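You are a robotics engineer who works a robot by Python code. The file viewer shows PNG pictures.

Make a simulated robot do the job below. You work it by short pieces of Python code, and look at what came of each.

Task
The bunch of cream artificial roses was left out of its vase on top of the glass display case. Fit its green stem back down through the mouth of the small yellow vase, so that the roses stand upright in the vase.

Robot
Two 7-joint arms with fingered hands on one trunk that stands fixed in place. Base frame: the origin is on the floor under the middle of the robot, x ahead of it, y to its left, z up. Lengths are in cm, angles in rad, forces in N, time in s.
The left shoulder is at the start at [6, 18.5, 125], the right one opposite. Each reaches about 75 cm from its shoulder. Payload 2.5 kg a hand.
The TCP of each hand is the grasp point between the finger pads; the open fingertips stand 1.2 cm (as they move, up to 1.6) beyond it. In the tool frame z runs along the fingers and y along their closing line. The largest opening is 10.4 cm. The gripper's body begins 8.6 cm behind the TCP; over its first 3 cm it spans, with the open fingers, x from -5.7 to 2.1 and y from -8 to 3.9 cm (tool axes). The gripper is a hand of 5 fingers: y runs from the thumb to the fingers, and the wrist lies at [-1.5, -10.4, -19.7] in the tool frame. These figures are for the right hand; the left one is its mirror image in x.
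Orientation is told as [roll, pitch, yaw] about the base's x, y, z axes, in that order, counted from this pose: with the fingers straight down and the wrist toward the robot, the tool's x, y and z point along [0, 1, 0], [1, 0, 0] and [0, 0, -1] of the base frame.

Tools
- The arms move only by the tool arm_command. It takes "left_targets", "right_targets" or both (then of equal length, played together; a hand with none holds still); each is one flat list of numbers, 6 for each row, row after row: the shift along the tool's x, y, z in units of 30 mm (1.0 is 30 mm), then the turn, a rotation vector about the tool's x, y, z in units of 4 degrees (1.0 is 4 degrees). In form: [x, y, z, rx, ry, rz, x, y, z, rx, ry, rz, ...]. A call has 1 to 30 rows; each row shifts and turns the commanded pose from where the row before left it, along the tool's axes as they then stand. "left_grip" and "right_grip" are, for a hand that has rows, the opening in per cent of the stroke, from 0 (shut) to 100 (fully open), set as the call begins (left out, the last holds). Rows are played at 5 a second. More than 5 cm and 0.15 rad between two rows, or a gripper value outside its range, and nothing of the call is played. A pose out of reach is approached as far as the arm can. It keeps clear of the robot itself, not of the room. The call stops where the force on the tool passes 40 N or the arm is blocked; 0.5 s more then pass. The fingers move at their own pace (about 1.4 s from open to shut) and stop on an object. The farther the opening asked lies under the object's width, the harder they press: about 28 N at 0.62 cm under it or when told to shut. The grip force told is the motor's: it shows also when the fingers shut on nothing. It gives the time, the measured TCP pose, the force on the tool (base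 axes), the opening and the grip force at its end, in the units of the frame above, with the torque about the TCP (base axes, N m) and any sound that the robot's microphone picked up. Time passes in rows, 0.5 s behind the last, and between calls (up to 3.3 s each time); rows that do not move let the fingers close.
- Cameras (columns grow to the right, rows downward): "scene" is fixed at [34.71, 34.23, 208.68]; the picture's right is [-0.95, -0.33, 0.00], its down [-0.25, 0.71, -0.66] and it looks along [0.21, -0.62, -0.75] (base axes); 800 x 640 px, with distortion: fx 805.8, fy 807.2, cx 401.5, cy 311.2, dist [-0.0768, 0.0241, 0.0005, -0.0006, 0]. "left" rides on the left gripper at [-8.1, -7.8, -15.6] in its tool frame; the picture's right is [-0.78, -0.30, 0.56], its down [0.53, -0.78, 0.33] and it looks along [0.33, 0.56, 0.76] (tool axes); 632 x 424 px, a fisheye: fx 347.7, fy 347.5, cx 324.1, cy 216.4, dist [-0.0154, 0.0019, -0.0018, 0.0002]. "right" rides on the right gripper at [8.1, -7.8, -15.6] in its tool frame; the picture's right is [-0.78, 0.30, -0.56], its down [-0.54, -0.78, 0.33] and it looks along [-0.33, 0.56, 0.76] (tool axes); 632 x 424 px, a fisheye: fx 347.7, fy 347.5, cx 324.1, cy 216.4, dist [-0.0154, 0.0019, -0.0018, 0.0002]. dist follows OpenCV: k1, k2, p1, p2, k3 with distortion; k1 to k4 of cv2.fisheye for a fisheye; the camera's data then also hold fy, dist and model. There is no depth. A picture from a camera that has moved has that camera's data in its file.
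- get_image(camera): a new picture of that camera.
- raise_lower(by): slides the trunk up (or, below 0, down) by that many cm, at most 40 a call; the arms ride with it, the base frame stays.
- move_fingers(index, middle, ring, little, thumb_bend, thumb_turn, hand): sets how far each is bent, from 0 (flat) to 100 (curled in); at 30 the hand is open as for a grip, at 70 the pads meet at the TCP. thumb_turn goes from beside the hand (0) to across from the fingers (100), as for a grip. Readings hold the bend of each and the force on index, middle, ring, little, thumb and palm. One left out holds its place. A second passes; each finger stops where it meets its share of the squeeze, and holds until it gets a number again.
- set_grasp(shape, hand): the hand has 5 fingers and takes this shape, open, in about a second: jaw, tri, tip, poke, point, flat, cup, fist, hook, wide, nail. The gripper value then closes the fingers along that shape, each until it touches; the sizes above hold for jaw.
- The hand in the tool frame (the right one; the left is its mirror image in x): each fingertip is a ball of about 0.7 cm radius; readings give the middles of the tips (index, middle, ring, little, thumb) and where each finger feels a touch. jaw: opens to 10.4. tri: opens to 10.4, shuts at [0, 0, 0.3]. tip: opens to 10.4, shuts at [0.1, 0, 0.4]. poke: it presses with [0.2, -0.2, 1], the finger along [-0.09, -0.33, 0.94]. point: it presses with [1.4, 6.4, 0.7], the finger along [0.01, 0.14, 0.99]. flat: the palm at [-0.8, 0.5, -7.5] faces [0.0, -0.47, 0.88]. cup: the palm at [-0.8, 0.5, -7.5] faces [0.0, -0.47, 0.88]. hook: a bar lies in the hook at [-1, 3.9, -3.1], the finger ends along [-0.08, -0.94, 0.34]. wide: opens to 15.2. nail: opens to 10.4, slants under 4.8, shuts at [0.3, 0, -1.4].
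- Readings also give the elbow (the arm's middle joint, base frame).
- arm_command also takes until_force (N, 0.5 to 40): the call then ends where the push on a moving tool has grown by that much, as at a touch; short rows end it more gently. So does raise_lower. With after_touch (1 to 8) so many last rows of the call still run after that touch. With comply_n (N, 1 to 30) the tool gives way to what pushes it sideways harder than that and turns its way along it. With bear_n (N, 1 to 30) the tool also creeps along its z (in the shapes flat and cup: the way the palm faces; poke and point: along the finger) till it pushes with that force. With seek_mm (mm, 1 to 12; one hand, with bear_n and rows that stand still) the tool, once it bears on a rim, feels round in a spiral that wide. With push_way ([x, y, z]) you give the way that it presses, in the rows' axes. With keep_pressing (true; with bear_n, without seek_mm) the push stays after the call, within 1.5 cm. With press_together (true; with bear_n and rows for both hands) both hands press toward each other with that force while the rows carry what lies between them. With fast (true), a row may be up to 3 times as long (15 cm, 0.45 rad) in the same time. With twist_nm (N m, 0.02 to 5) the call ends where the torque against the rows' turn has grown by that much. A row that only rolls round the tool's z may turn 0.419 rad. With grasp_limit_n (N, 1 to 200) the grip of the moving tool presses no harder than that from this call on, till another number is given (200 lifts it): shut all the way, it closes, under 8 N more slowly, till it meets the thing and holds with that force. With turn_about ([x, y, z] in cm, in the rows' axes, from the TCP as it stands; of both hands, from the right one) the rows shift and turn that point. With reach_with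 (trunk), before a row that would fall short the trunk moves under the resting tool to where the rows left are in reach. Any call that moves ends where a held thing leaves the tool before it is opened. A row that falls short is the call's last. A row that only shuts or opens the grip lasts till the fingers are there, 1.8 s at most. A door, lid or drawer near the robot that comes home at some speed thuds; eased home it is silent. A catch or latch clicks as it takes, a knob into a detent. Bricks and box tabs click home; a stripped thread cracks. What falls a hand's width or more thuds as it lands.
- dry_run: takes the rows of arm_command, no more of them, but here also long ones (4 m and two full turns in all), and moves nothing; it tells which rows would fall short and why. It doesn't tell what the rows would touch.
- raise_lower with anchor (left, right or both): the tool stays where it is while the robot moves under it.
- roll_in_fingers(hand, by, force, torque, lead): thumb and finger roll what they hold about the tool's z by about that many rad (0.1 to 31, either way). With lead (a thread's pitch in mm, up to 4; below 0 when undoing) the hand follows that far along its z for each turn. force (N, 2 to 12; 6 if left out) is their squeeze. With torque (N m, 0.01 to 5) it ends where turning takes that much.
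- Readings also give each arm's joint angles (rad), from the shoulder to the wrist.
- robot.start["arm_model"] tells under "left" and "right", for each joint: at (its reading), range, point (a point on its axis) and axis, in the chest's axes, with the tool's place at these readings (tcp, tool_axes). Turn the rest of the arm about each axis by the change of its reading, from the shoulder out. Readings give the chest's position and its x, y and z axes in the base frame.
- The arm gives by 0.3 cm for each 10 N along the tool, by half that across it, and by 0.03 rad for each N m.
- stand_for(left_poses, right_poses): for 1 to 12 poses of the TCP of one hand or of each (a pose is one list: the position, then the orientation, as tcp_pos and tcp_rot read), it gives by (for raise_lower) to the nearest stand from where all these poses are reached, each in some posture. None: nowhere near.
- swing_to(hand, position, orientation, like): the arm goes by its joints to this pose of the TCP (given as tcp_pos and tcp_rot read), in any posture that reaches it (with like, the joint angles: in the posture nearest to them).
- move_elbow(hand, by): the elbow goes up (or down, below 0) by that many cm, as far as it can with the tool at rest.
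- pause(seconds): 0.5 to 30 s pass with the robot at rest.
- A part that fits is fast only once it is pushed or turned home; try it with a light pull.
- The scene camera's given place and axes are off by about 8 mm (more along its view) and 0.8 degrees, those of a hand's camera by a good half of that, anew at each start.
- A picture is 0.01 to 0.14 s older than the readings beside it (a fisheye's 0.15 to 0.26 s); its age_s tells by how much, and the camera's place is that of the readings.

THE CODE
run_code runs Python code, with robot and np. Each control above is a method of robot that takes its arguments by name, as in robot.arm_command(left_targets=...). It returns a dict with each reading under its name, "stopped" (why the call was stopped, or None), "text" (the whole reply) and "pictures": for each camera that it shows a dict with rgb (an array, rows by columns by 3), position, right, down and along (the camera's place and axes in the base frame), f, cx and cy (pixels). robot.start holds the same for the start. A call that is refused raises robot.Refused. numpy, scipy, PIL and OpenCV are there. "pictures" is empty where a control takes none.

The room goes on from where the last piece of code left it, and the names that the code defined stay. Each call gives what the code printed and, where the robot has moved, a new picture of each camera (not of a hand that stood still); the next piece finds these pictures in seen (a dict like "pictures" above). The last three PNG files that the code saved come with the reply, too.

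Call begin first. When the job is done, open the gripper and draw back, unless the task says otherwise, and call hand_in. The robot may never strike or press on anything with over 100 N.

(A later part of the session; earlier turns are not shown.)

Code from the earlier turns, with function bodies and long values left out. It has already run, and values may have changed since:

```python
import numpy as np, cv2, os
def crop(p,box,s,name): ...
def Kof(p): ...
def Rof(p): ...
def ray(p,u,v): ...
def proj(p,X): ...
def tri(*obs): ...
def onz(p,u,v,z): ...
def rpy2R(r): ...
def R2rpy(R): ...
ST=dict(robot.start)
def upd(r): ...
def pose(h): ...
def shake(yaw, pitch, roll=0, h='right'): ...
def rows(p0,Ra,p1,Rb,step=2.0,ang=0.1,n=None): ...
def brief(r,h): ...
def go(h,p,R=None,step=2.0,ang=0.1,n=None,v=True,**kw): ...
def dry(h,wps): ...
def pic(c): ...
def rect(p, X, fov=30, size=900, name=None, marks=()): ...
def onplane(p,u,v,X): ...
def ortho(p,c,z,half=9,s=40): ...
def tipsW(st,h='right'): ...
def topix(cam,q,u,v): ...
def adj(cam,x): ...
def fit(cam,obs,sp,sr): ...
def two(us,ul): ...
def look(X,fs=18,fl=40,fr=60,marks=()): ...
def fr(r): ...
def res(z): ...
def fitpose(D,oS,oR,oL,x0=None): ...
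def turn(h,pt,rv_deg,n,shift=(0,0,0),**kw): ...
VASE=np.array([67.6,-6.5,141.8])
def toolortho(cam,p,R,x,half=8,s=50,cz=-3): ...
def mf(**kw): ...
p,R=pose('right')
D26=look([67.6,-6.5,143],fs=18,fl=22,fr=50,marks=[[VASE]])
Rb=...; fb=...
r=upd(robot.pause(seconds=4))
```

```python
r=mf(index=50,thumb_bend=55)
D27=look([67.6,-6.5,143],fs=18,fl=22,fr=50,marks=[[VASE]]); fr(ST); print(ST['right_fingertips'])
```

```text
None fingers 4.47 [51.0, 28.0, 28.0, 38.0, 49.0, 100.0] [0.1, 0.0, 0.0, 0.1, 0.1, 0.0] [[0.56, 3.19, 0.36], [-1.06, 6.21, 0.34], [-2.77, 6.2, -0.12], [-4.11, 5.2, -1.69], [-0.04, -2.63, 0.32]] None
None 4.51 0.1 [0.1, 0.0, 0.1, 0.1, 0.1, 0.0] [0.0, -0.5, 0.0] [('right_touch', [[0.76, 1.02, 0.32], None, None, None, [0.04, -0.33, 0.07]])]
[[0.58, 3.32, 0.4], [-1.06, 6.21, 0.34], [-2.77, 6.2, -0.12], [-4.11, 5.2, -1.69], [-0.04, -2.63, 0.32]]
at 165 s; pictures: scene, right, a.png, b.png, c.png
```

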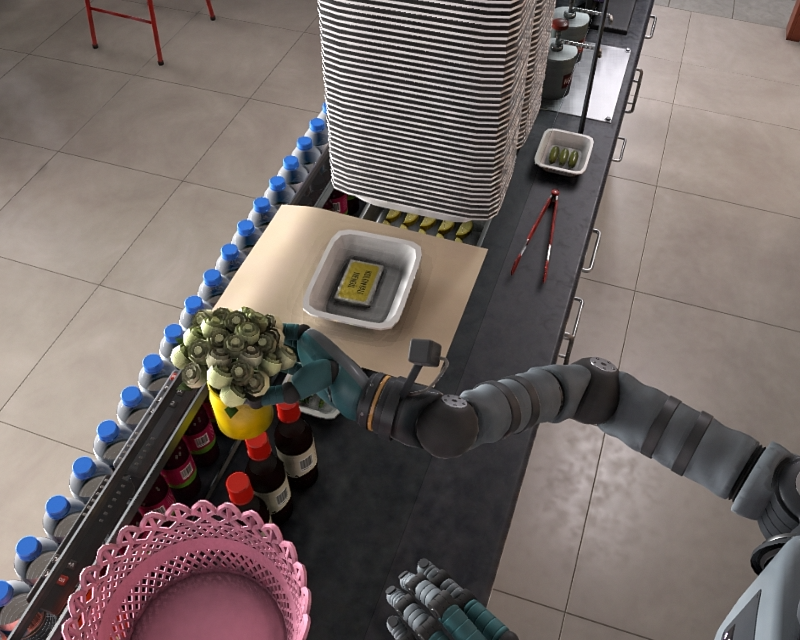

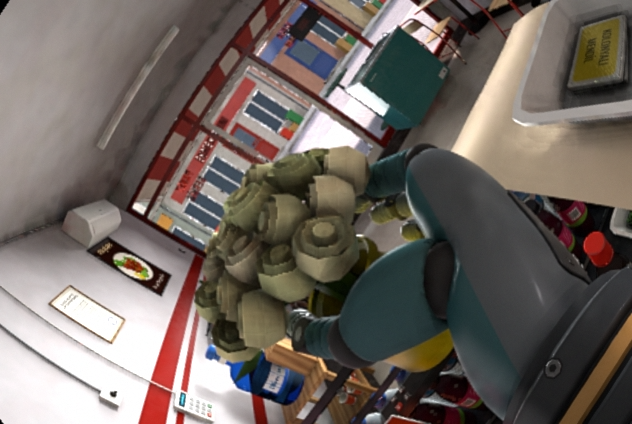

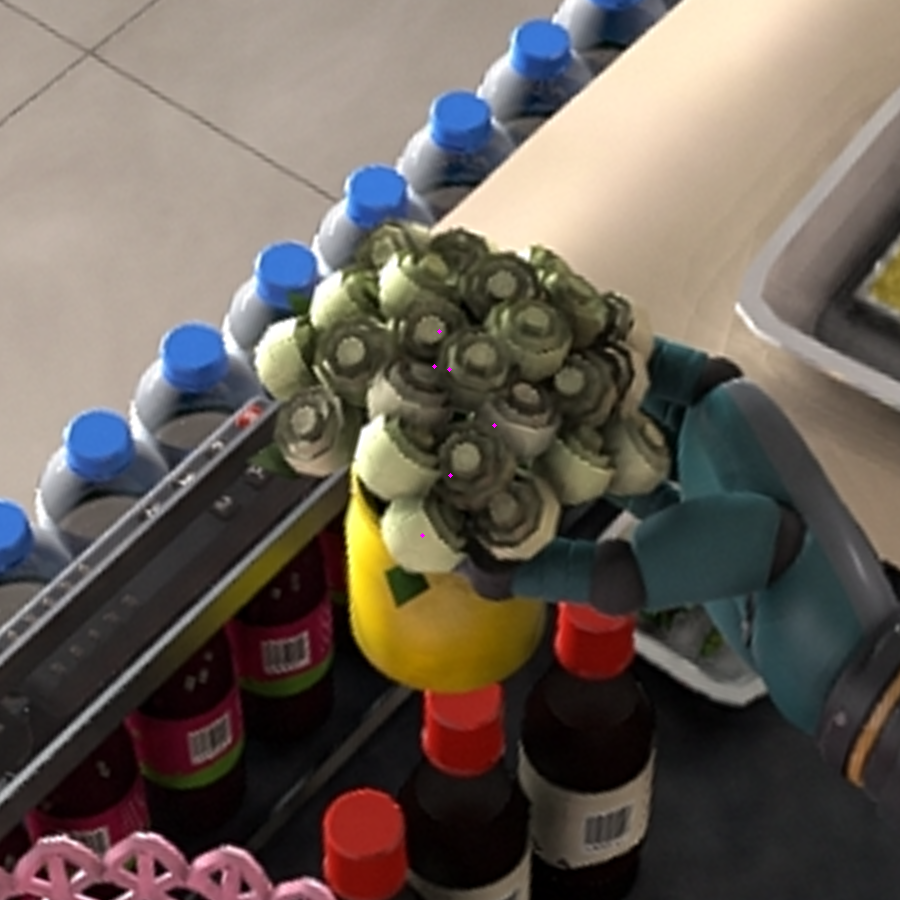

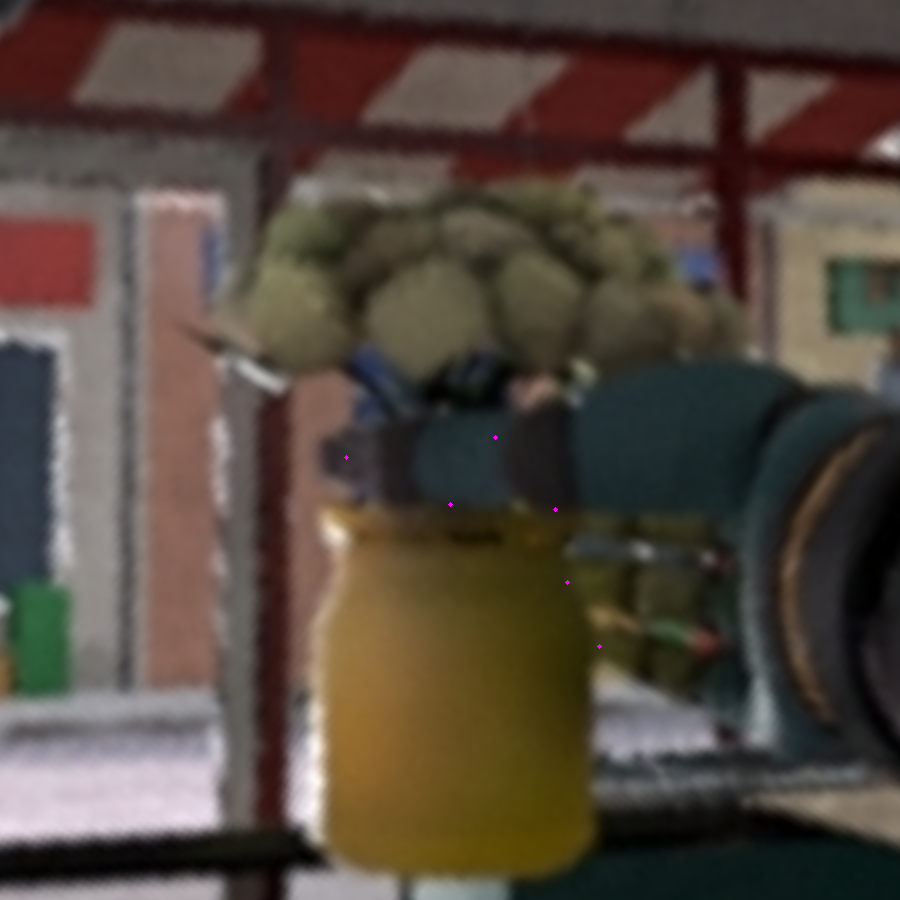

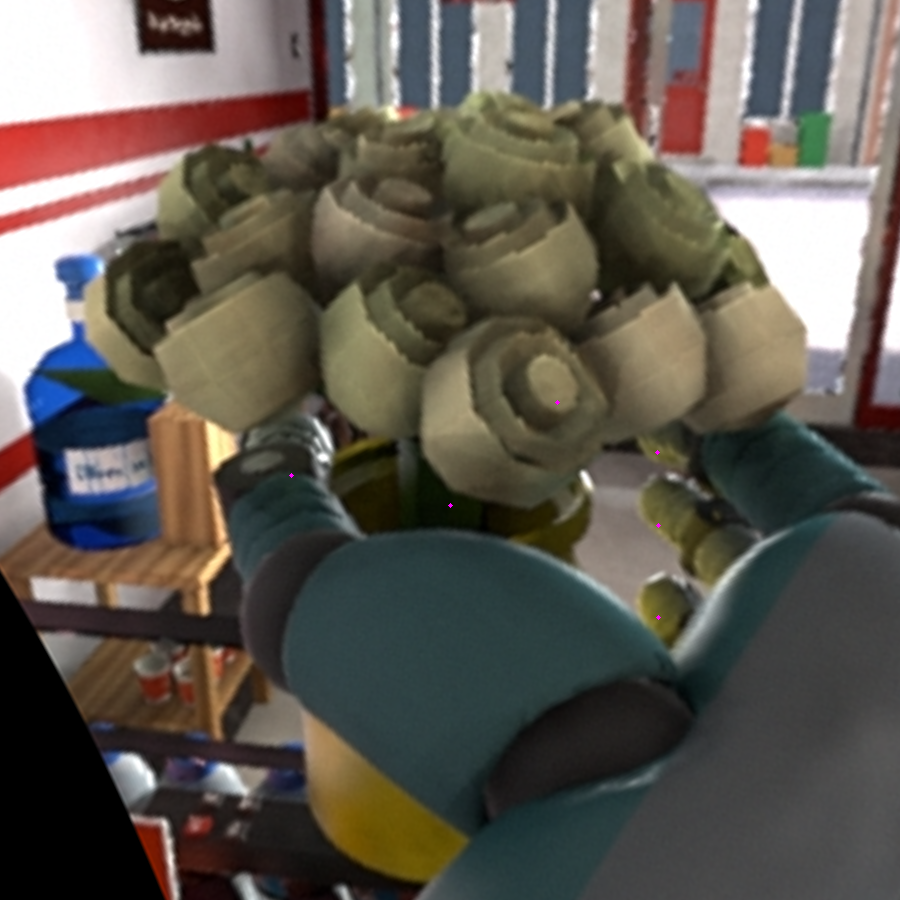

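```python
fb,Rb=fitpose(D27,{'b1':(304,422),'b2':(350,351),'b3':(428,329),'b4':(479,355),'b5':(535,320),'b6':(504,284),'b7':(568,381),'b8':(528,399),'b9':(466,458)},{'G':(549,378),'F':(433,305),'b8':(401,194),'b7':(492,218)},{'b5':(548,187)},x0=np.array([67.7,-6.6,135.0,0,0,0.1]))
print('axis at rim',fb+Rb.apply([0,0,1])*(141.75-fb[2])/Rb.apply([0,0,1])[2]); print(ST['right_tcp_pos'],ST['right_tcp_rot'])
```

```text
foot [ 68.38  -6.14 135.46] rotvec [ 1.4 -9.2 13.9] axis [-0.155 -0.044  0.987] tilt 9.2 res 0.66
axis at rim [ 67.39441759  -6.41894026 141.75      ]
[67.59, -5.99, 142.79] [1.64, 0.02, -0.958]
at 165 s; pictures: none, as the robot has not moved
```

```python
r=mf(index=43,thumb_bend=47)
D28=look([67.6,-6.5,143],fs=18,fl=22,fr=50,marks=[[VASE]]); fr(ST); print(ST['right_fingertips'])
```

```text
None fingers 6.46 [43.0, 28.0, 28.0, 38.0, 46.0, 100.0] [0.2, 0.1, 0.0, 0.0, 0.0, 0.1] [[0.58, 4.19, 0.4], [-1.06, 6.21, 0.34], [-2.77, 6.2, -0.12], [-4.11, 5.2, -1.69], [-0.33, -3.68, 0.27]] None
None 6.47 0.2 [0.2, 0.0, 0.1, 0.0, 0.1, 0.0] [0.2, -0.3, -0.2] [('right_touch', [[0.76, 1.02, 0.32], None, None, None, [0.04, -0.33, 0.07]])]
[[0.58, 4.19, 0.4], [-1.06, 6.21, 0.34], [-2.77, 6.2, -0.12], [-4.11, 5.2, -1.69], [-0.33, -3.68, 0.27]]
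at 166 s; pictures: scene, right, a.png, b.png, c.png
```

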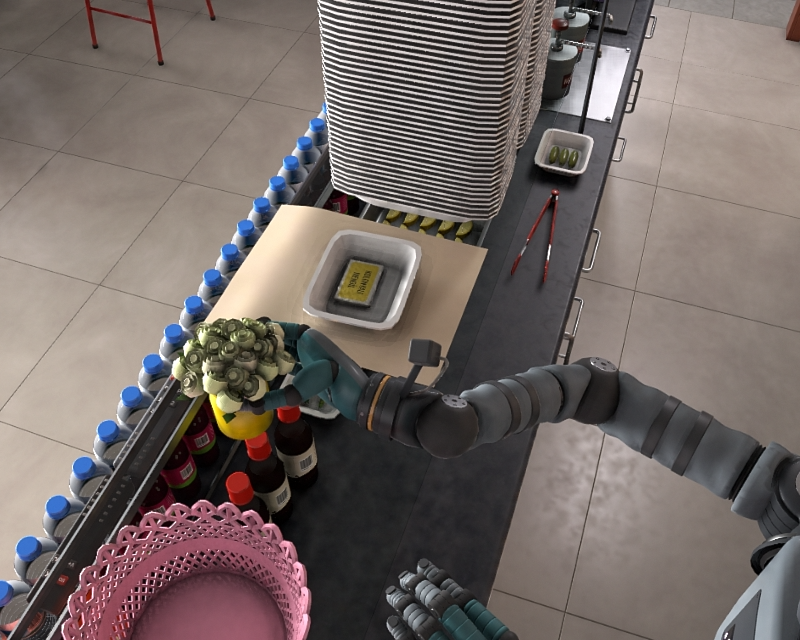

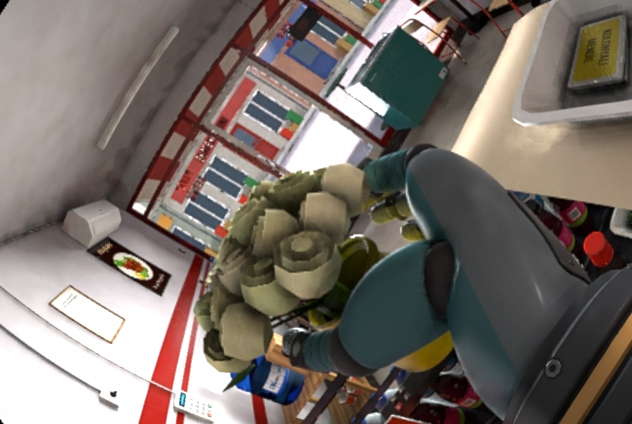

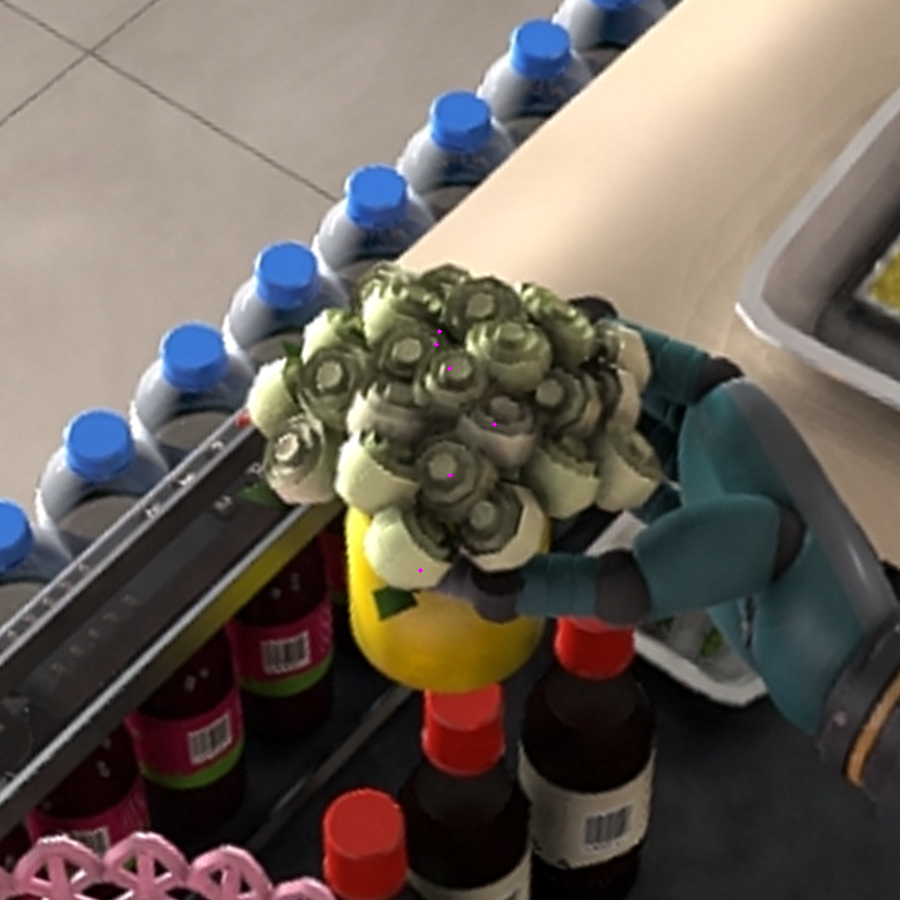

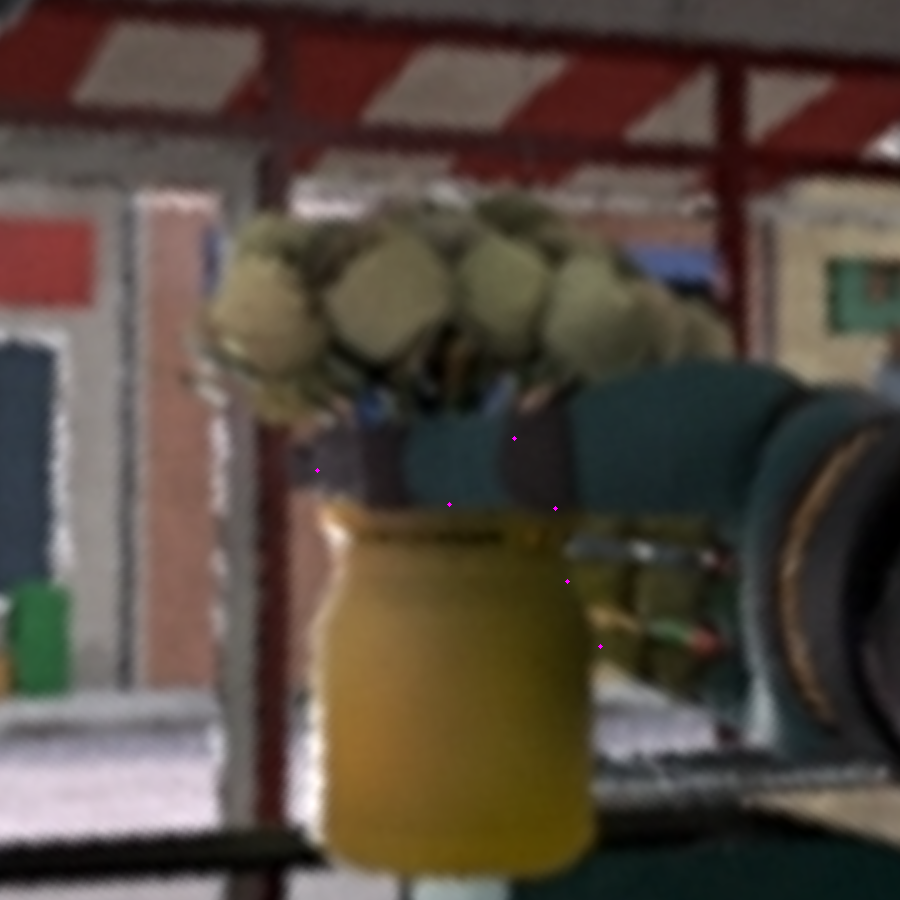

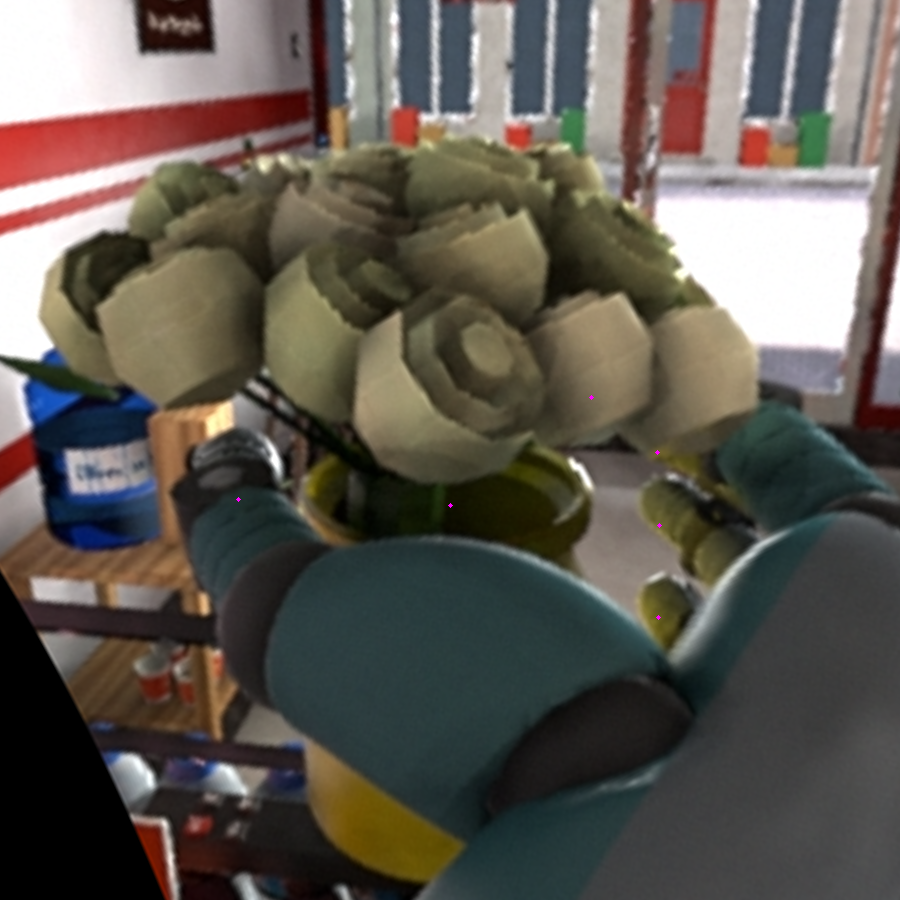

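```python
fb,Rb=fitpose(D28,{'b1':(286,450),'b2':(329,374),'b3':(408,350),'b4':(456,371),'b5':(512,335),'b6':(481,304),'b7':(549,393),'b8':(506,408),'b9':(442,466)},{'G':(484,349),'F':(388,278)},{'b5':(512,196)},x0=np.array([67.7,-6.6,135.0,0,0,0.1]))
print('axis at rim',fb+Rb.apply([0,0,1])*(141.75-fb[2])/Rb.apply([0,0,1])[2])
```

```text
foot [ 66.36  -4.9  134.92] rotvec [ 5.6  1.  12.3] axis [ 0.028 -0.095  0.995] tilt 5.7 res 0.52
axis at rim [ 66.55140746  -5.55317124 141.75      ]
at 166 s; pictures: none, as the robot has not moved
```

```python
def rel(h,d,n,**kw):
    p,R=pose(h); return upd(robot.arm_command(**{h+'_targets':[float(x) for x in list(R.T@np.array(d,float)/n/3)+[0,0,0]]*n},**kw))
r=rel('right',[0,0,0.5],6); fr(r); print(r['right_tcp_pos'])
D29=look([67.6,-6.5,143],fs=18,fl=22,fr=50,marks=[[VASE]]); fr(ST)
```

```text
None 6.49 0.2 [0.2, 0.0, 0.1, 0.0, 0.1, 0.1] [-0.1, 0.8, -0.4] []
[67.71, -5.94, 143.22]
None 6.49 0.5 [0.1, 0.0, 0.1, 0.1, 0.1, 0.1] [0.2, 0.1, 0.3] [('right_touch', [[0.76, 1.02, 0.32], None, None, None, [0.04, -0.33, 0.07]])]
at 168 s; pictures: scene, right, a.png, b.png, c.png
```

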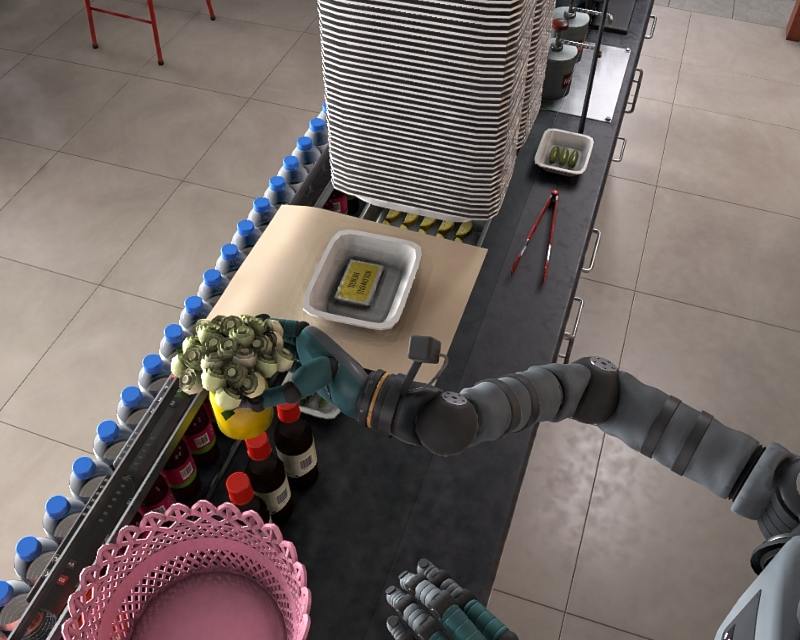

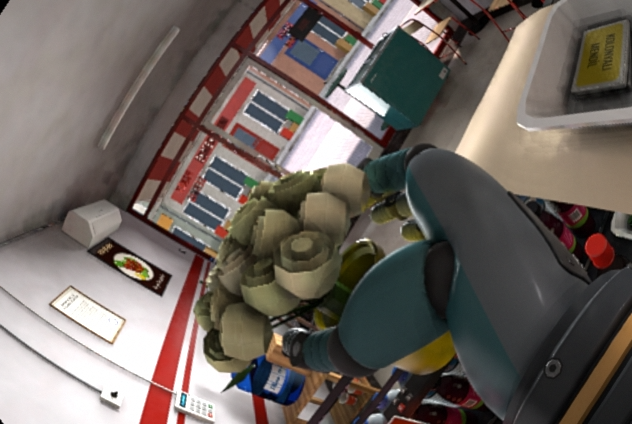

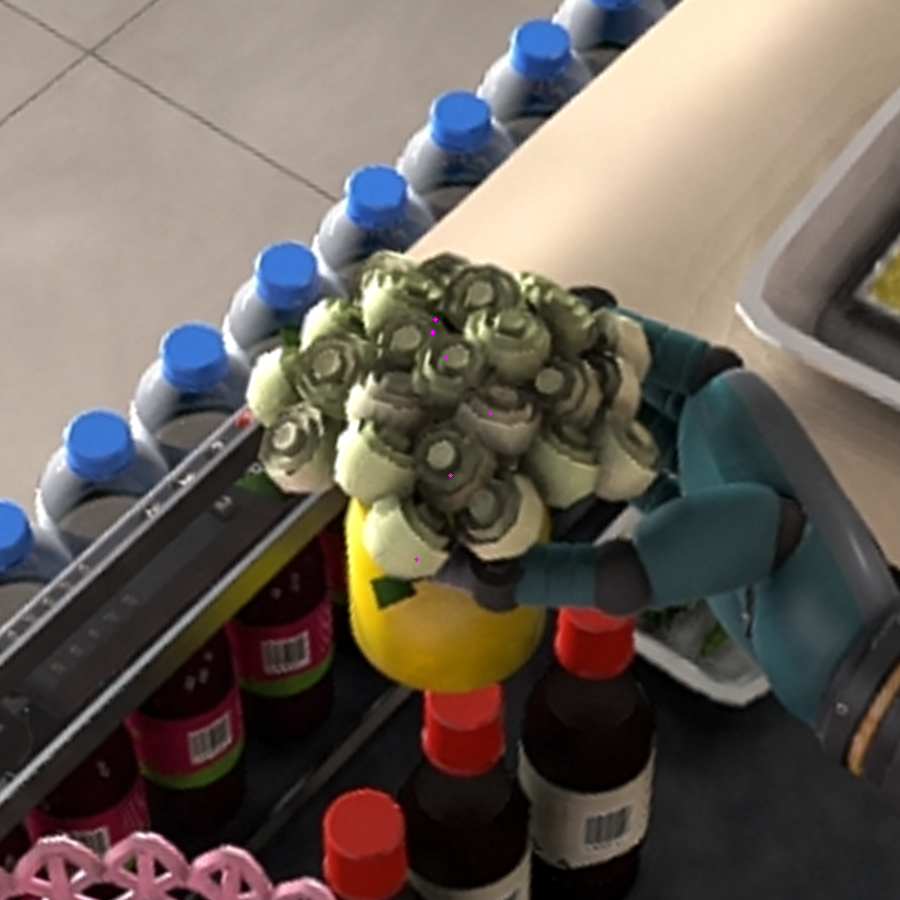

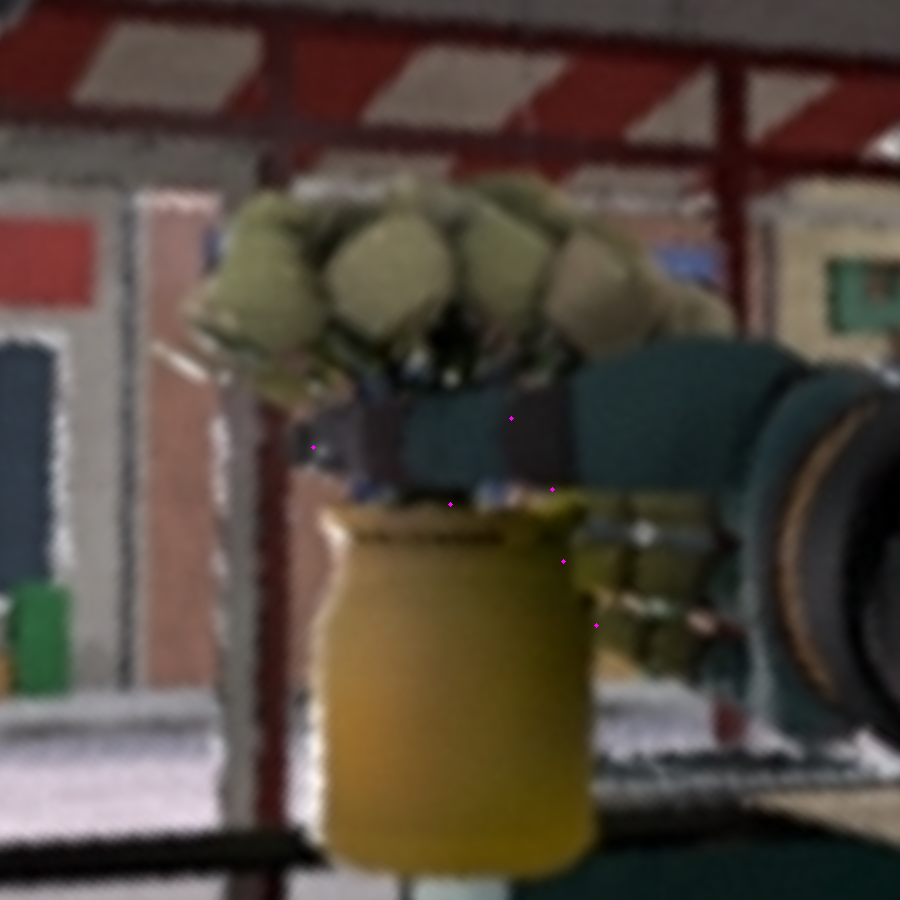

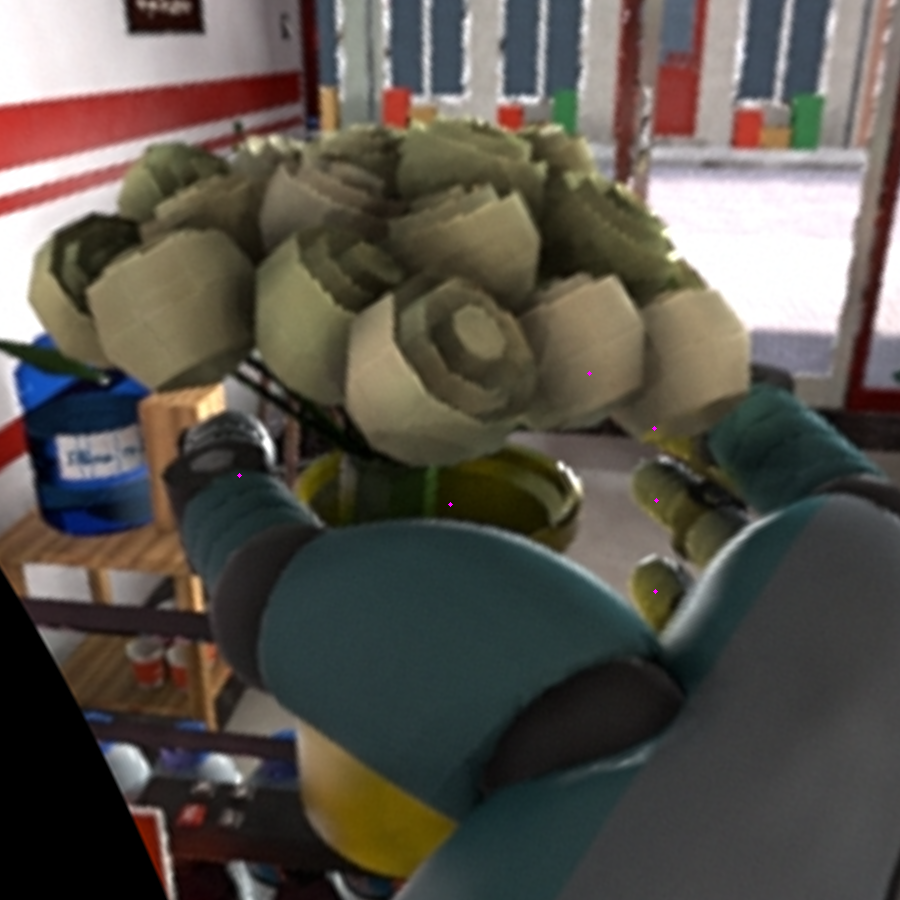

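```python
p,R=pose('right')
sh=0.35*R[:,1]+0.35*R[:,2]; sh[2]=0
r=turn('right',[66.7,-5.8,145.0],[-5.5,-1.6,0],12,shift=sh); fr(r); print(r['right_tcp_pos'],r['right_tcp_rot'])
D30=look([67.6,-6.5,143],fs=18,fl=22,fr=50,marks=[[VASE]]); fr(ST)
```

```text
None 6.49 0.3 [0.0, 0.0, 0.0, 0.1, 0.3, 0.1] [0.0, 0.3, 0.0] []
[68.36, -6.26, 143.26] [1.607, -0.07, -0.955]
None 6.49 0.4 [0.2, 0.0, 0.0, 0.0, 0.2, 0.0] [0.1, 0.0, -0.1] [('right_touch', [[0.76, 1.02, 0.32], None, None, None, [0.04, -0.33, 0.07]])]
at 171 s; pictures: scene, right, a.png, b.png, c.png
```

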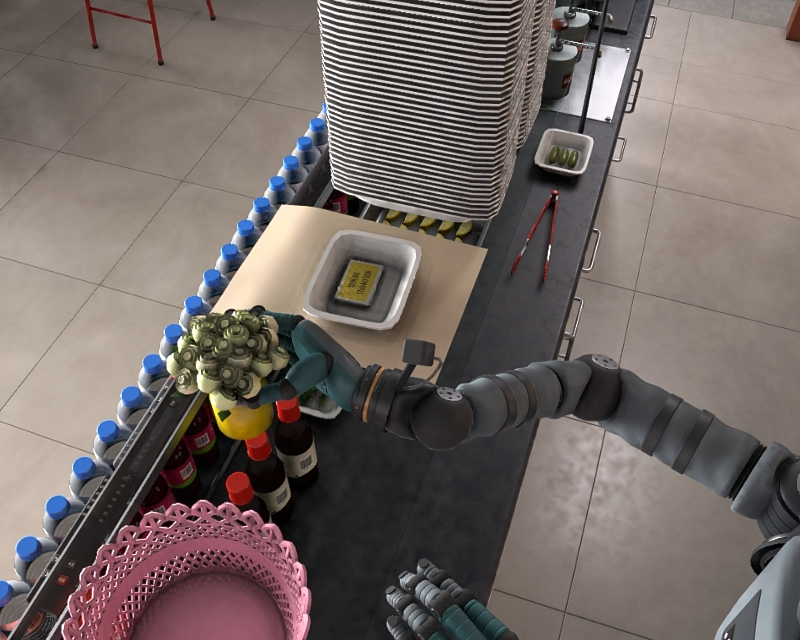

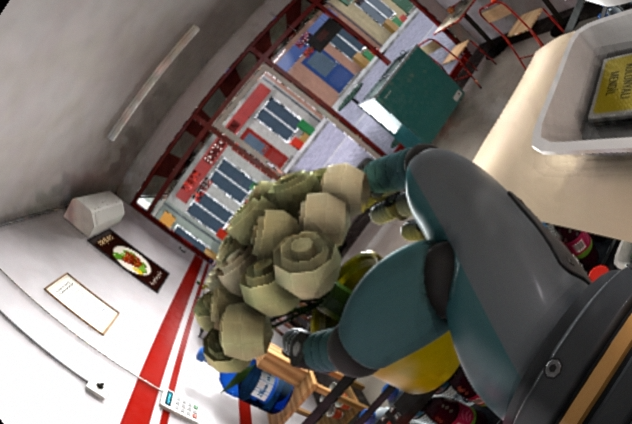

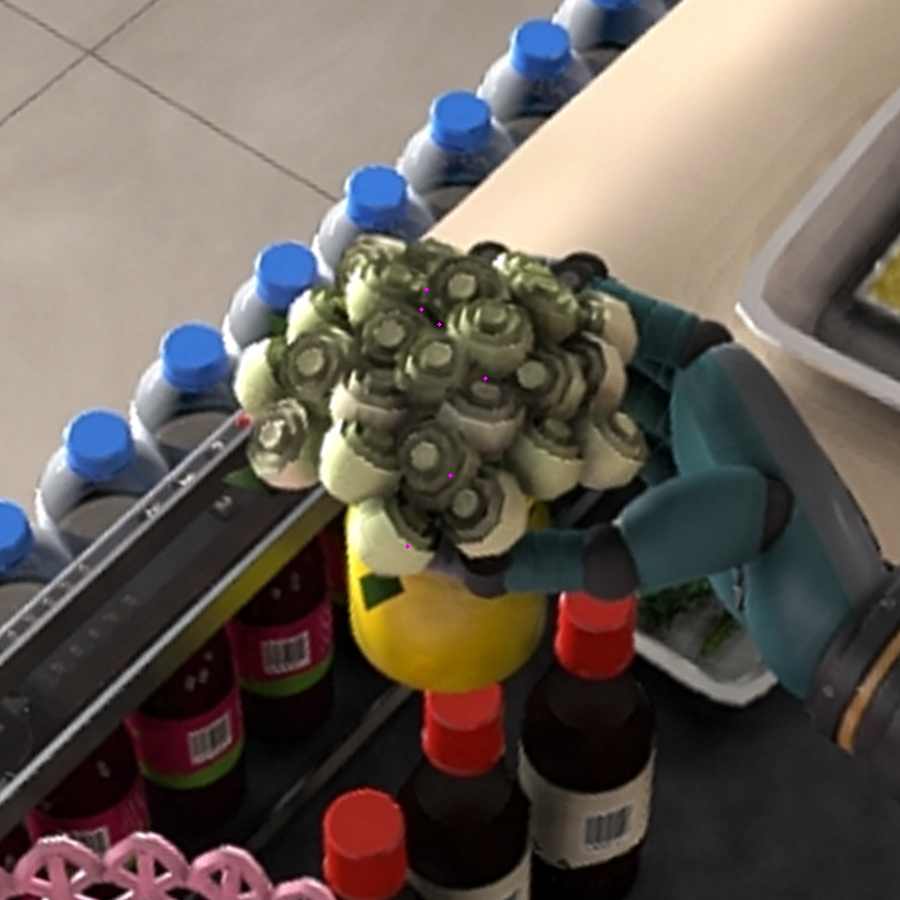

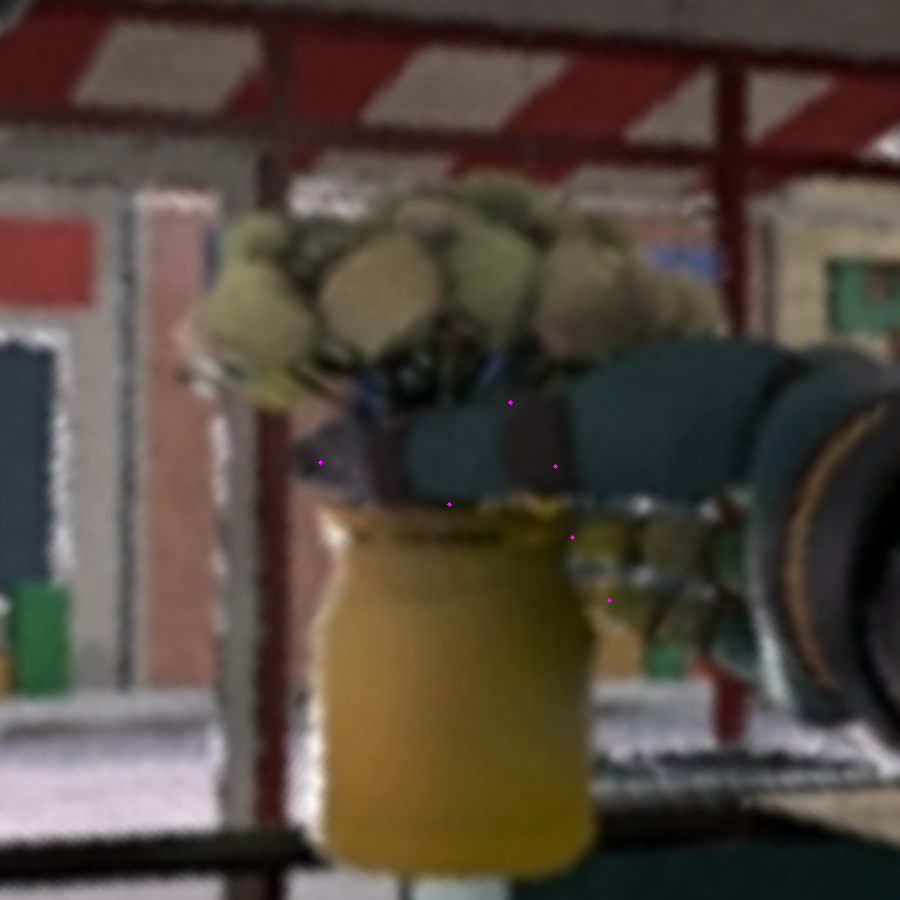

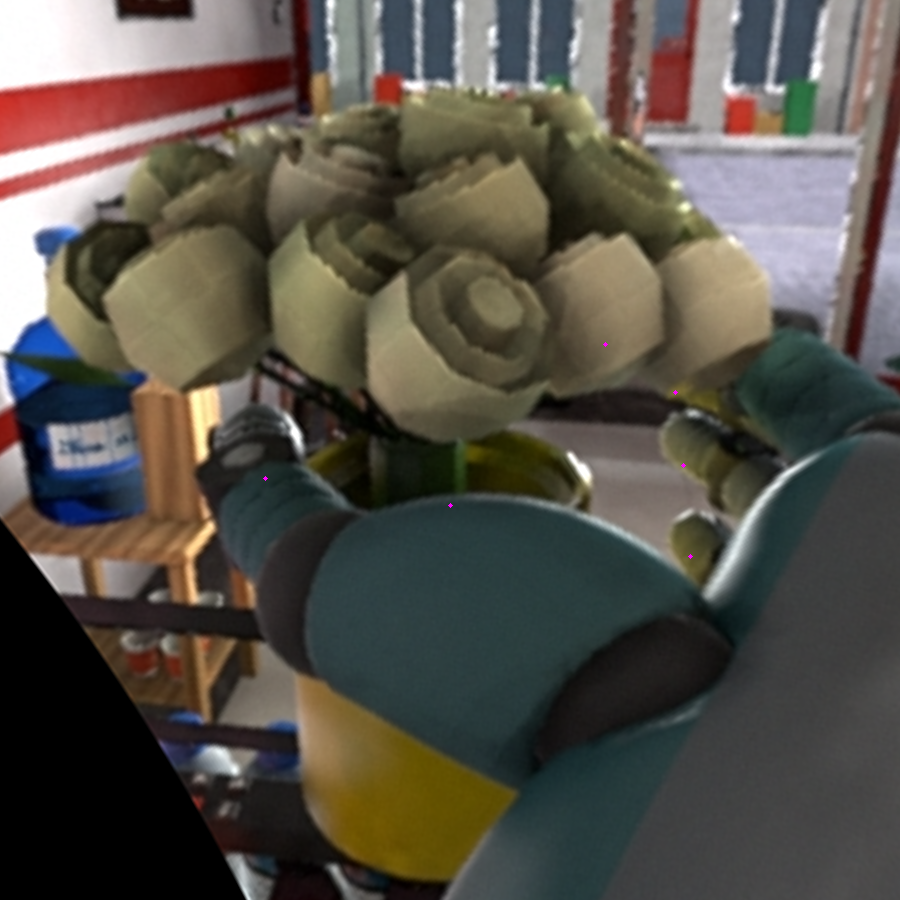

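```python
fb,Rb=fitpose(D30,{'b1':(272,436),'b2':(311,360),'b3':(391,333),'b4':(437,356),'b5':(494,317),'b6':(462,284),'b7':(531,375),'b8':(489,393),'b9':(425,456)},{'G':(493,301),'F':(394,248)},{'b5':(500,180)},x0=np.array([67.7,-6.6,135.0,0,0,0.1]))
VC=np.array([67.68,-6.62,141.75])
p,R=pose('right'); print('vase in tool',(R.T@(VC-p)).round(2))
T=tipsW(ST); print(T.round(2)); print('radial',np.linalg.norm(T[:,:2]-VC[:2],axis=1).round(2))
print('IP',tri((D30['qs'],487,570),(D30['ql'],388,460)))
```

```text
foot [ 66.62  -5.99 135.18] rotvec [ 0.9  3.1 11. ] axis [ 0.054 -0.01   0.998] tilt 3.2 res 0.62
vase in tool [-1.49 -0.24 -0.81]
[[ 71.07  -9.45 144.17]
 [ 72.3  -11.19 142.67]
 [ 72.04 -11.51 140.95]
 [ 70.28 -11.65 139.49]
 [ 66.49  -3.15 142.7 ]]
radial [4.42 6.5  6.55 5.66 3.67]
IP (array([ 64.16,  -3.83, 142.77]), [0.05, 0.05])
at 171 s; pictures: none, as the robot has not moved
```

```python
def shiftG(a,b,box=(275,225,345,295)):
    x0,y0,x1,y1=box; A=cv2.cvtColor(a['rgb'],cv2.COLOR_RGB2GRAY); B=cv2.cvtColor(b['rgb'],cv2.COLOR_RGB2GRAY)
    m=cv2.matchTemplate(B[y0-40:y1+40,x0-40:x1+40],A[y0:y1,x0:x1],cv2.TM_CCOEFF_NORMED); j,i=np.unravel_index(m.argmax(),m.shape); return i-40,j-40,round(float(m.max()),2)
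r=turn('right',[66.9,-6.0,145.0],[0,-1.0,0],3)
for k in range(5):
    r=rel('right',[0,0,-0.2],3,until_force=1.2); upd(robot.pause(seconds=0.5)); s=shiftG(D30['right'],pic('right'))
    print(r['stopped'],r['right_tcp_pos'],r['right_finger forces'],s)
    if r['stopped'] or abs(s[0])+abs(s[1])>=6: break
D31=look([67.6,-6.5,143],fs=18,fl=22,fr=50,marks=[[VASE]]); fr(ST)
```

```text
None [68.25, -6.26, 143.11] [0.2, 0.0, 0.0, 0.1, 0.2, 0.0] (np.int64(0), np.int64(0), 0.97)
None [68.34, -6.17, 143.01] [0.2, 0.0, 0.0, 0.1, 0.2, 0.0] (np.int64(0), np.int64(0), 0.97)
None [68.46, -6.39, 142.82] [0.1, 0.0, 0.0, 0.1, 0.2, 0.0] (np.int64(0), np.int64(0), 0.97)
None [68.5, -6.2, 142.57] [0.1, 0.0, 0.0, 0.1, 0.1, 0.1] (np.int64(-3), np.int64(-1), 0.92)
None [68.34, -6.33, 142.35] [0.1, 0.0, 0.0, 0.0, 0.2, 0.1] (np.int64(-6), np.int64(-4), 0.89)
None 6.48 0.1 [0.1, 0.1, 0.0, 0.1, 0.5, 0.0] [-0.4, 0.3, -1.2] [('right_touch', [None, None, None, None, [-0.02, -3.16, 0.11]])]
at 180 s; pictures: scene, right, a.png, b.png, c.png
```

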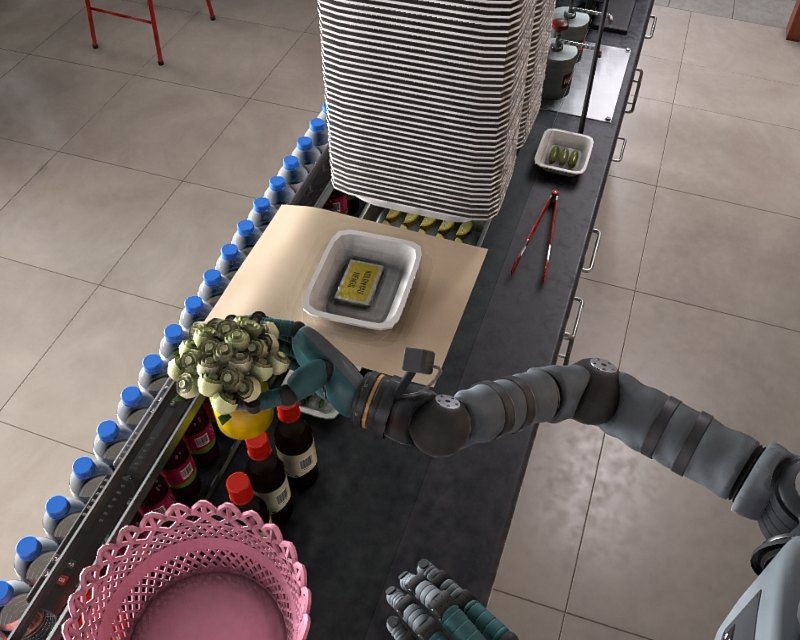

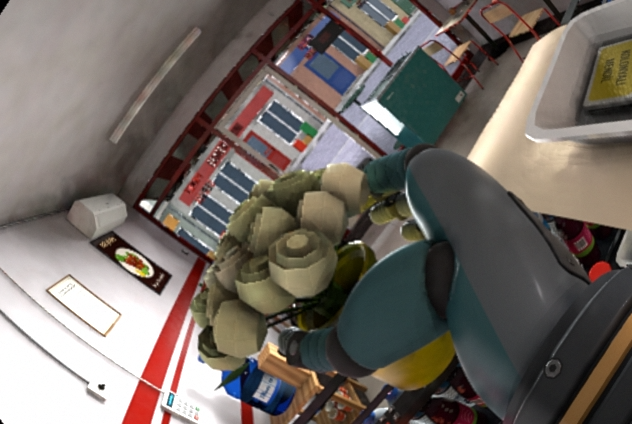

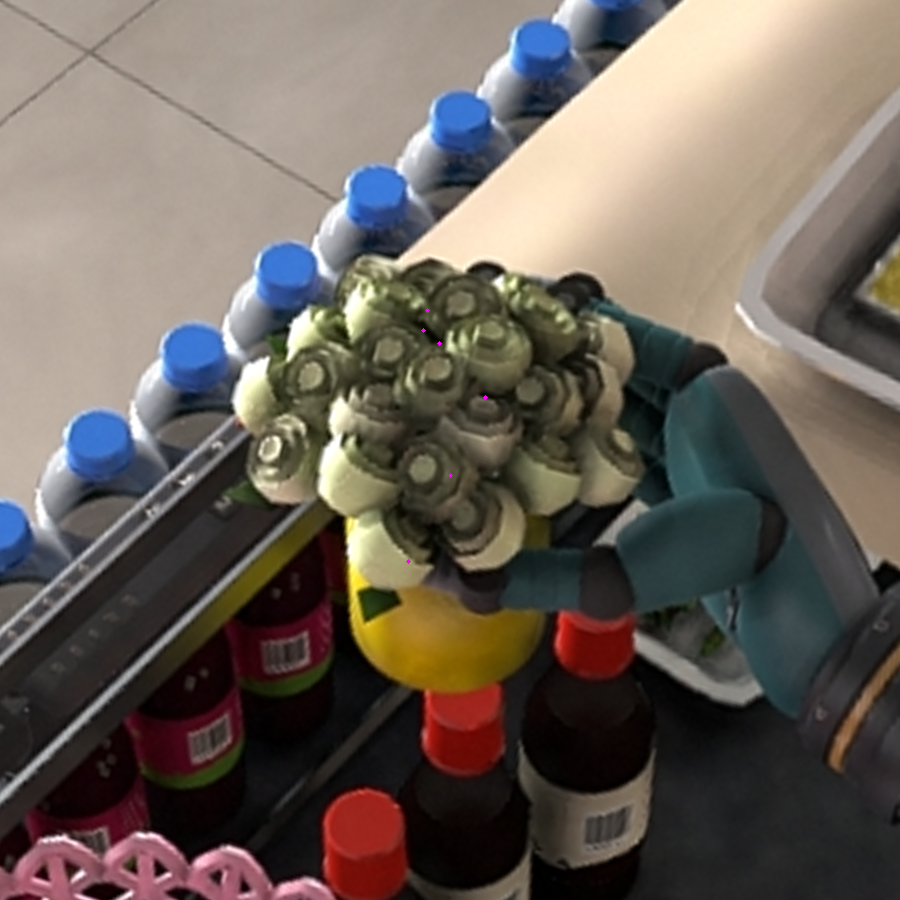

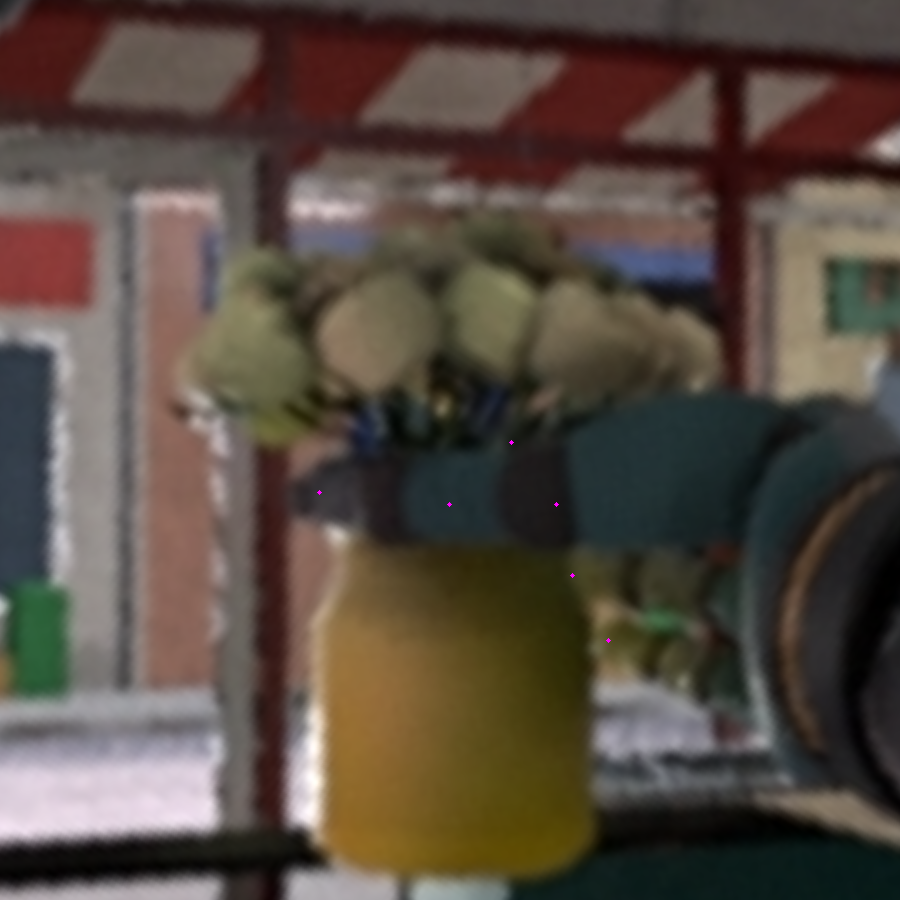

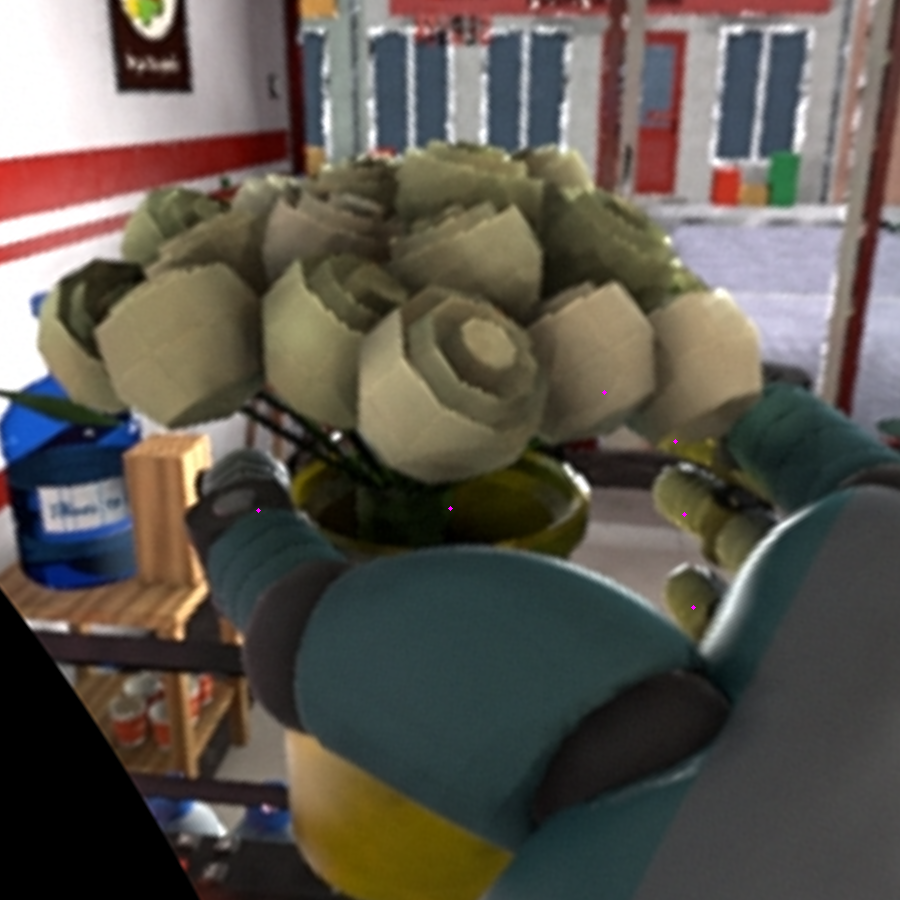

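```python
r=upd(robot.pause(seconds=1)); print(r['right_fingertips'],r['right_finger forces'],r.get('right_touch'),r['right_mean force'])
r=mf(thumb_bend=39,index=37)
upd(robot.pause(seconds=1.5))
D32=look([67.6,-6.5,143],fs=18,fl=22,fr=50,marks=[[VASE]]); print(ST['right_finger forces'],ST['right_fingertips'],shiftG(D31['right'],D32['right']))
```

```text
[[0.58, 4.19, 0.4], [-1.06, 6.21, 0.34], [-2.77, 6.2, -0.12], [-4.11, 5.2, -1.69], [0.08, -3.77, 0.3]] [0.1, 0.0, 0.0, 0.0, 0.5, 0.0] [None, None, None, None, [0.03, -3.41, 0.15]] [-0.05, 0.17, -0.37]
None fingers 8.27 [37.0, 28.0, 28.0, 38.0, 41.0, 100.0] [0.0, 0.0, 0.0, 0.0, 0.1, 0.0] [[0.62, 4.9, 0.38], [-1.06, 6.21, 0.34], [-2.77, 6.2, -0.12], [-4.11, 5.2, -1.69], [-0.51, -4.77, 0.3]] None
[0.0, 0.0, 0.0, 0.0, 0.1, 0.1] [[0.56, 4.97, 0.37], [-1.06, 6.21, 0.34], [-2.77, 6.2, -0.12], [-4.11, 5.2, -1.69], [-0.46, -4.83, 0.16]] (np.int64(-5), np.int64(8), 0.94)
at 184 s; pictures: scene, right, a.png, b.png, c.png
```

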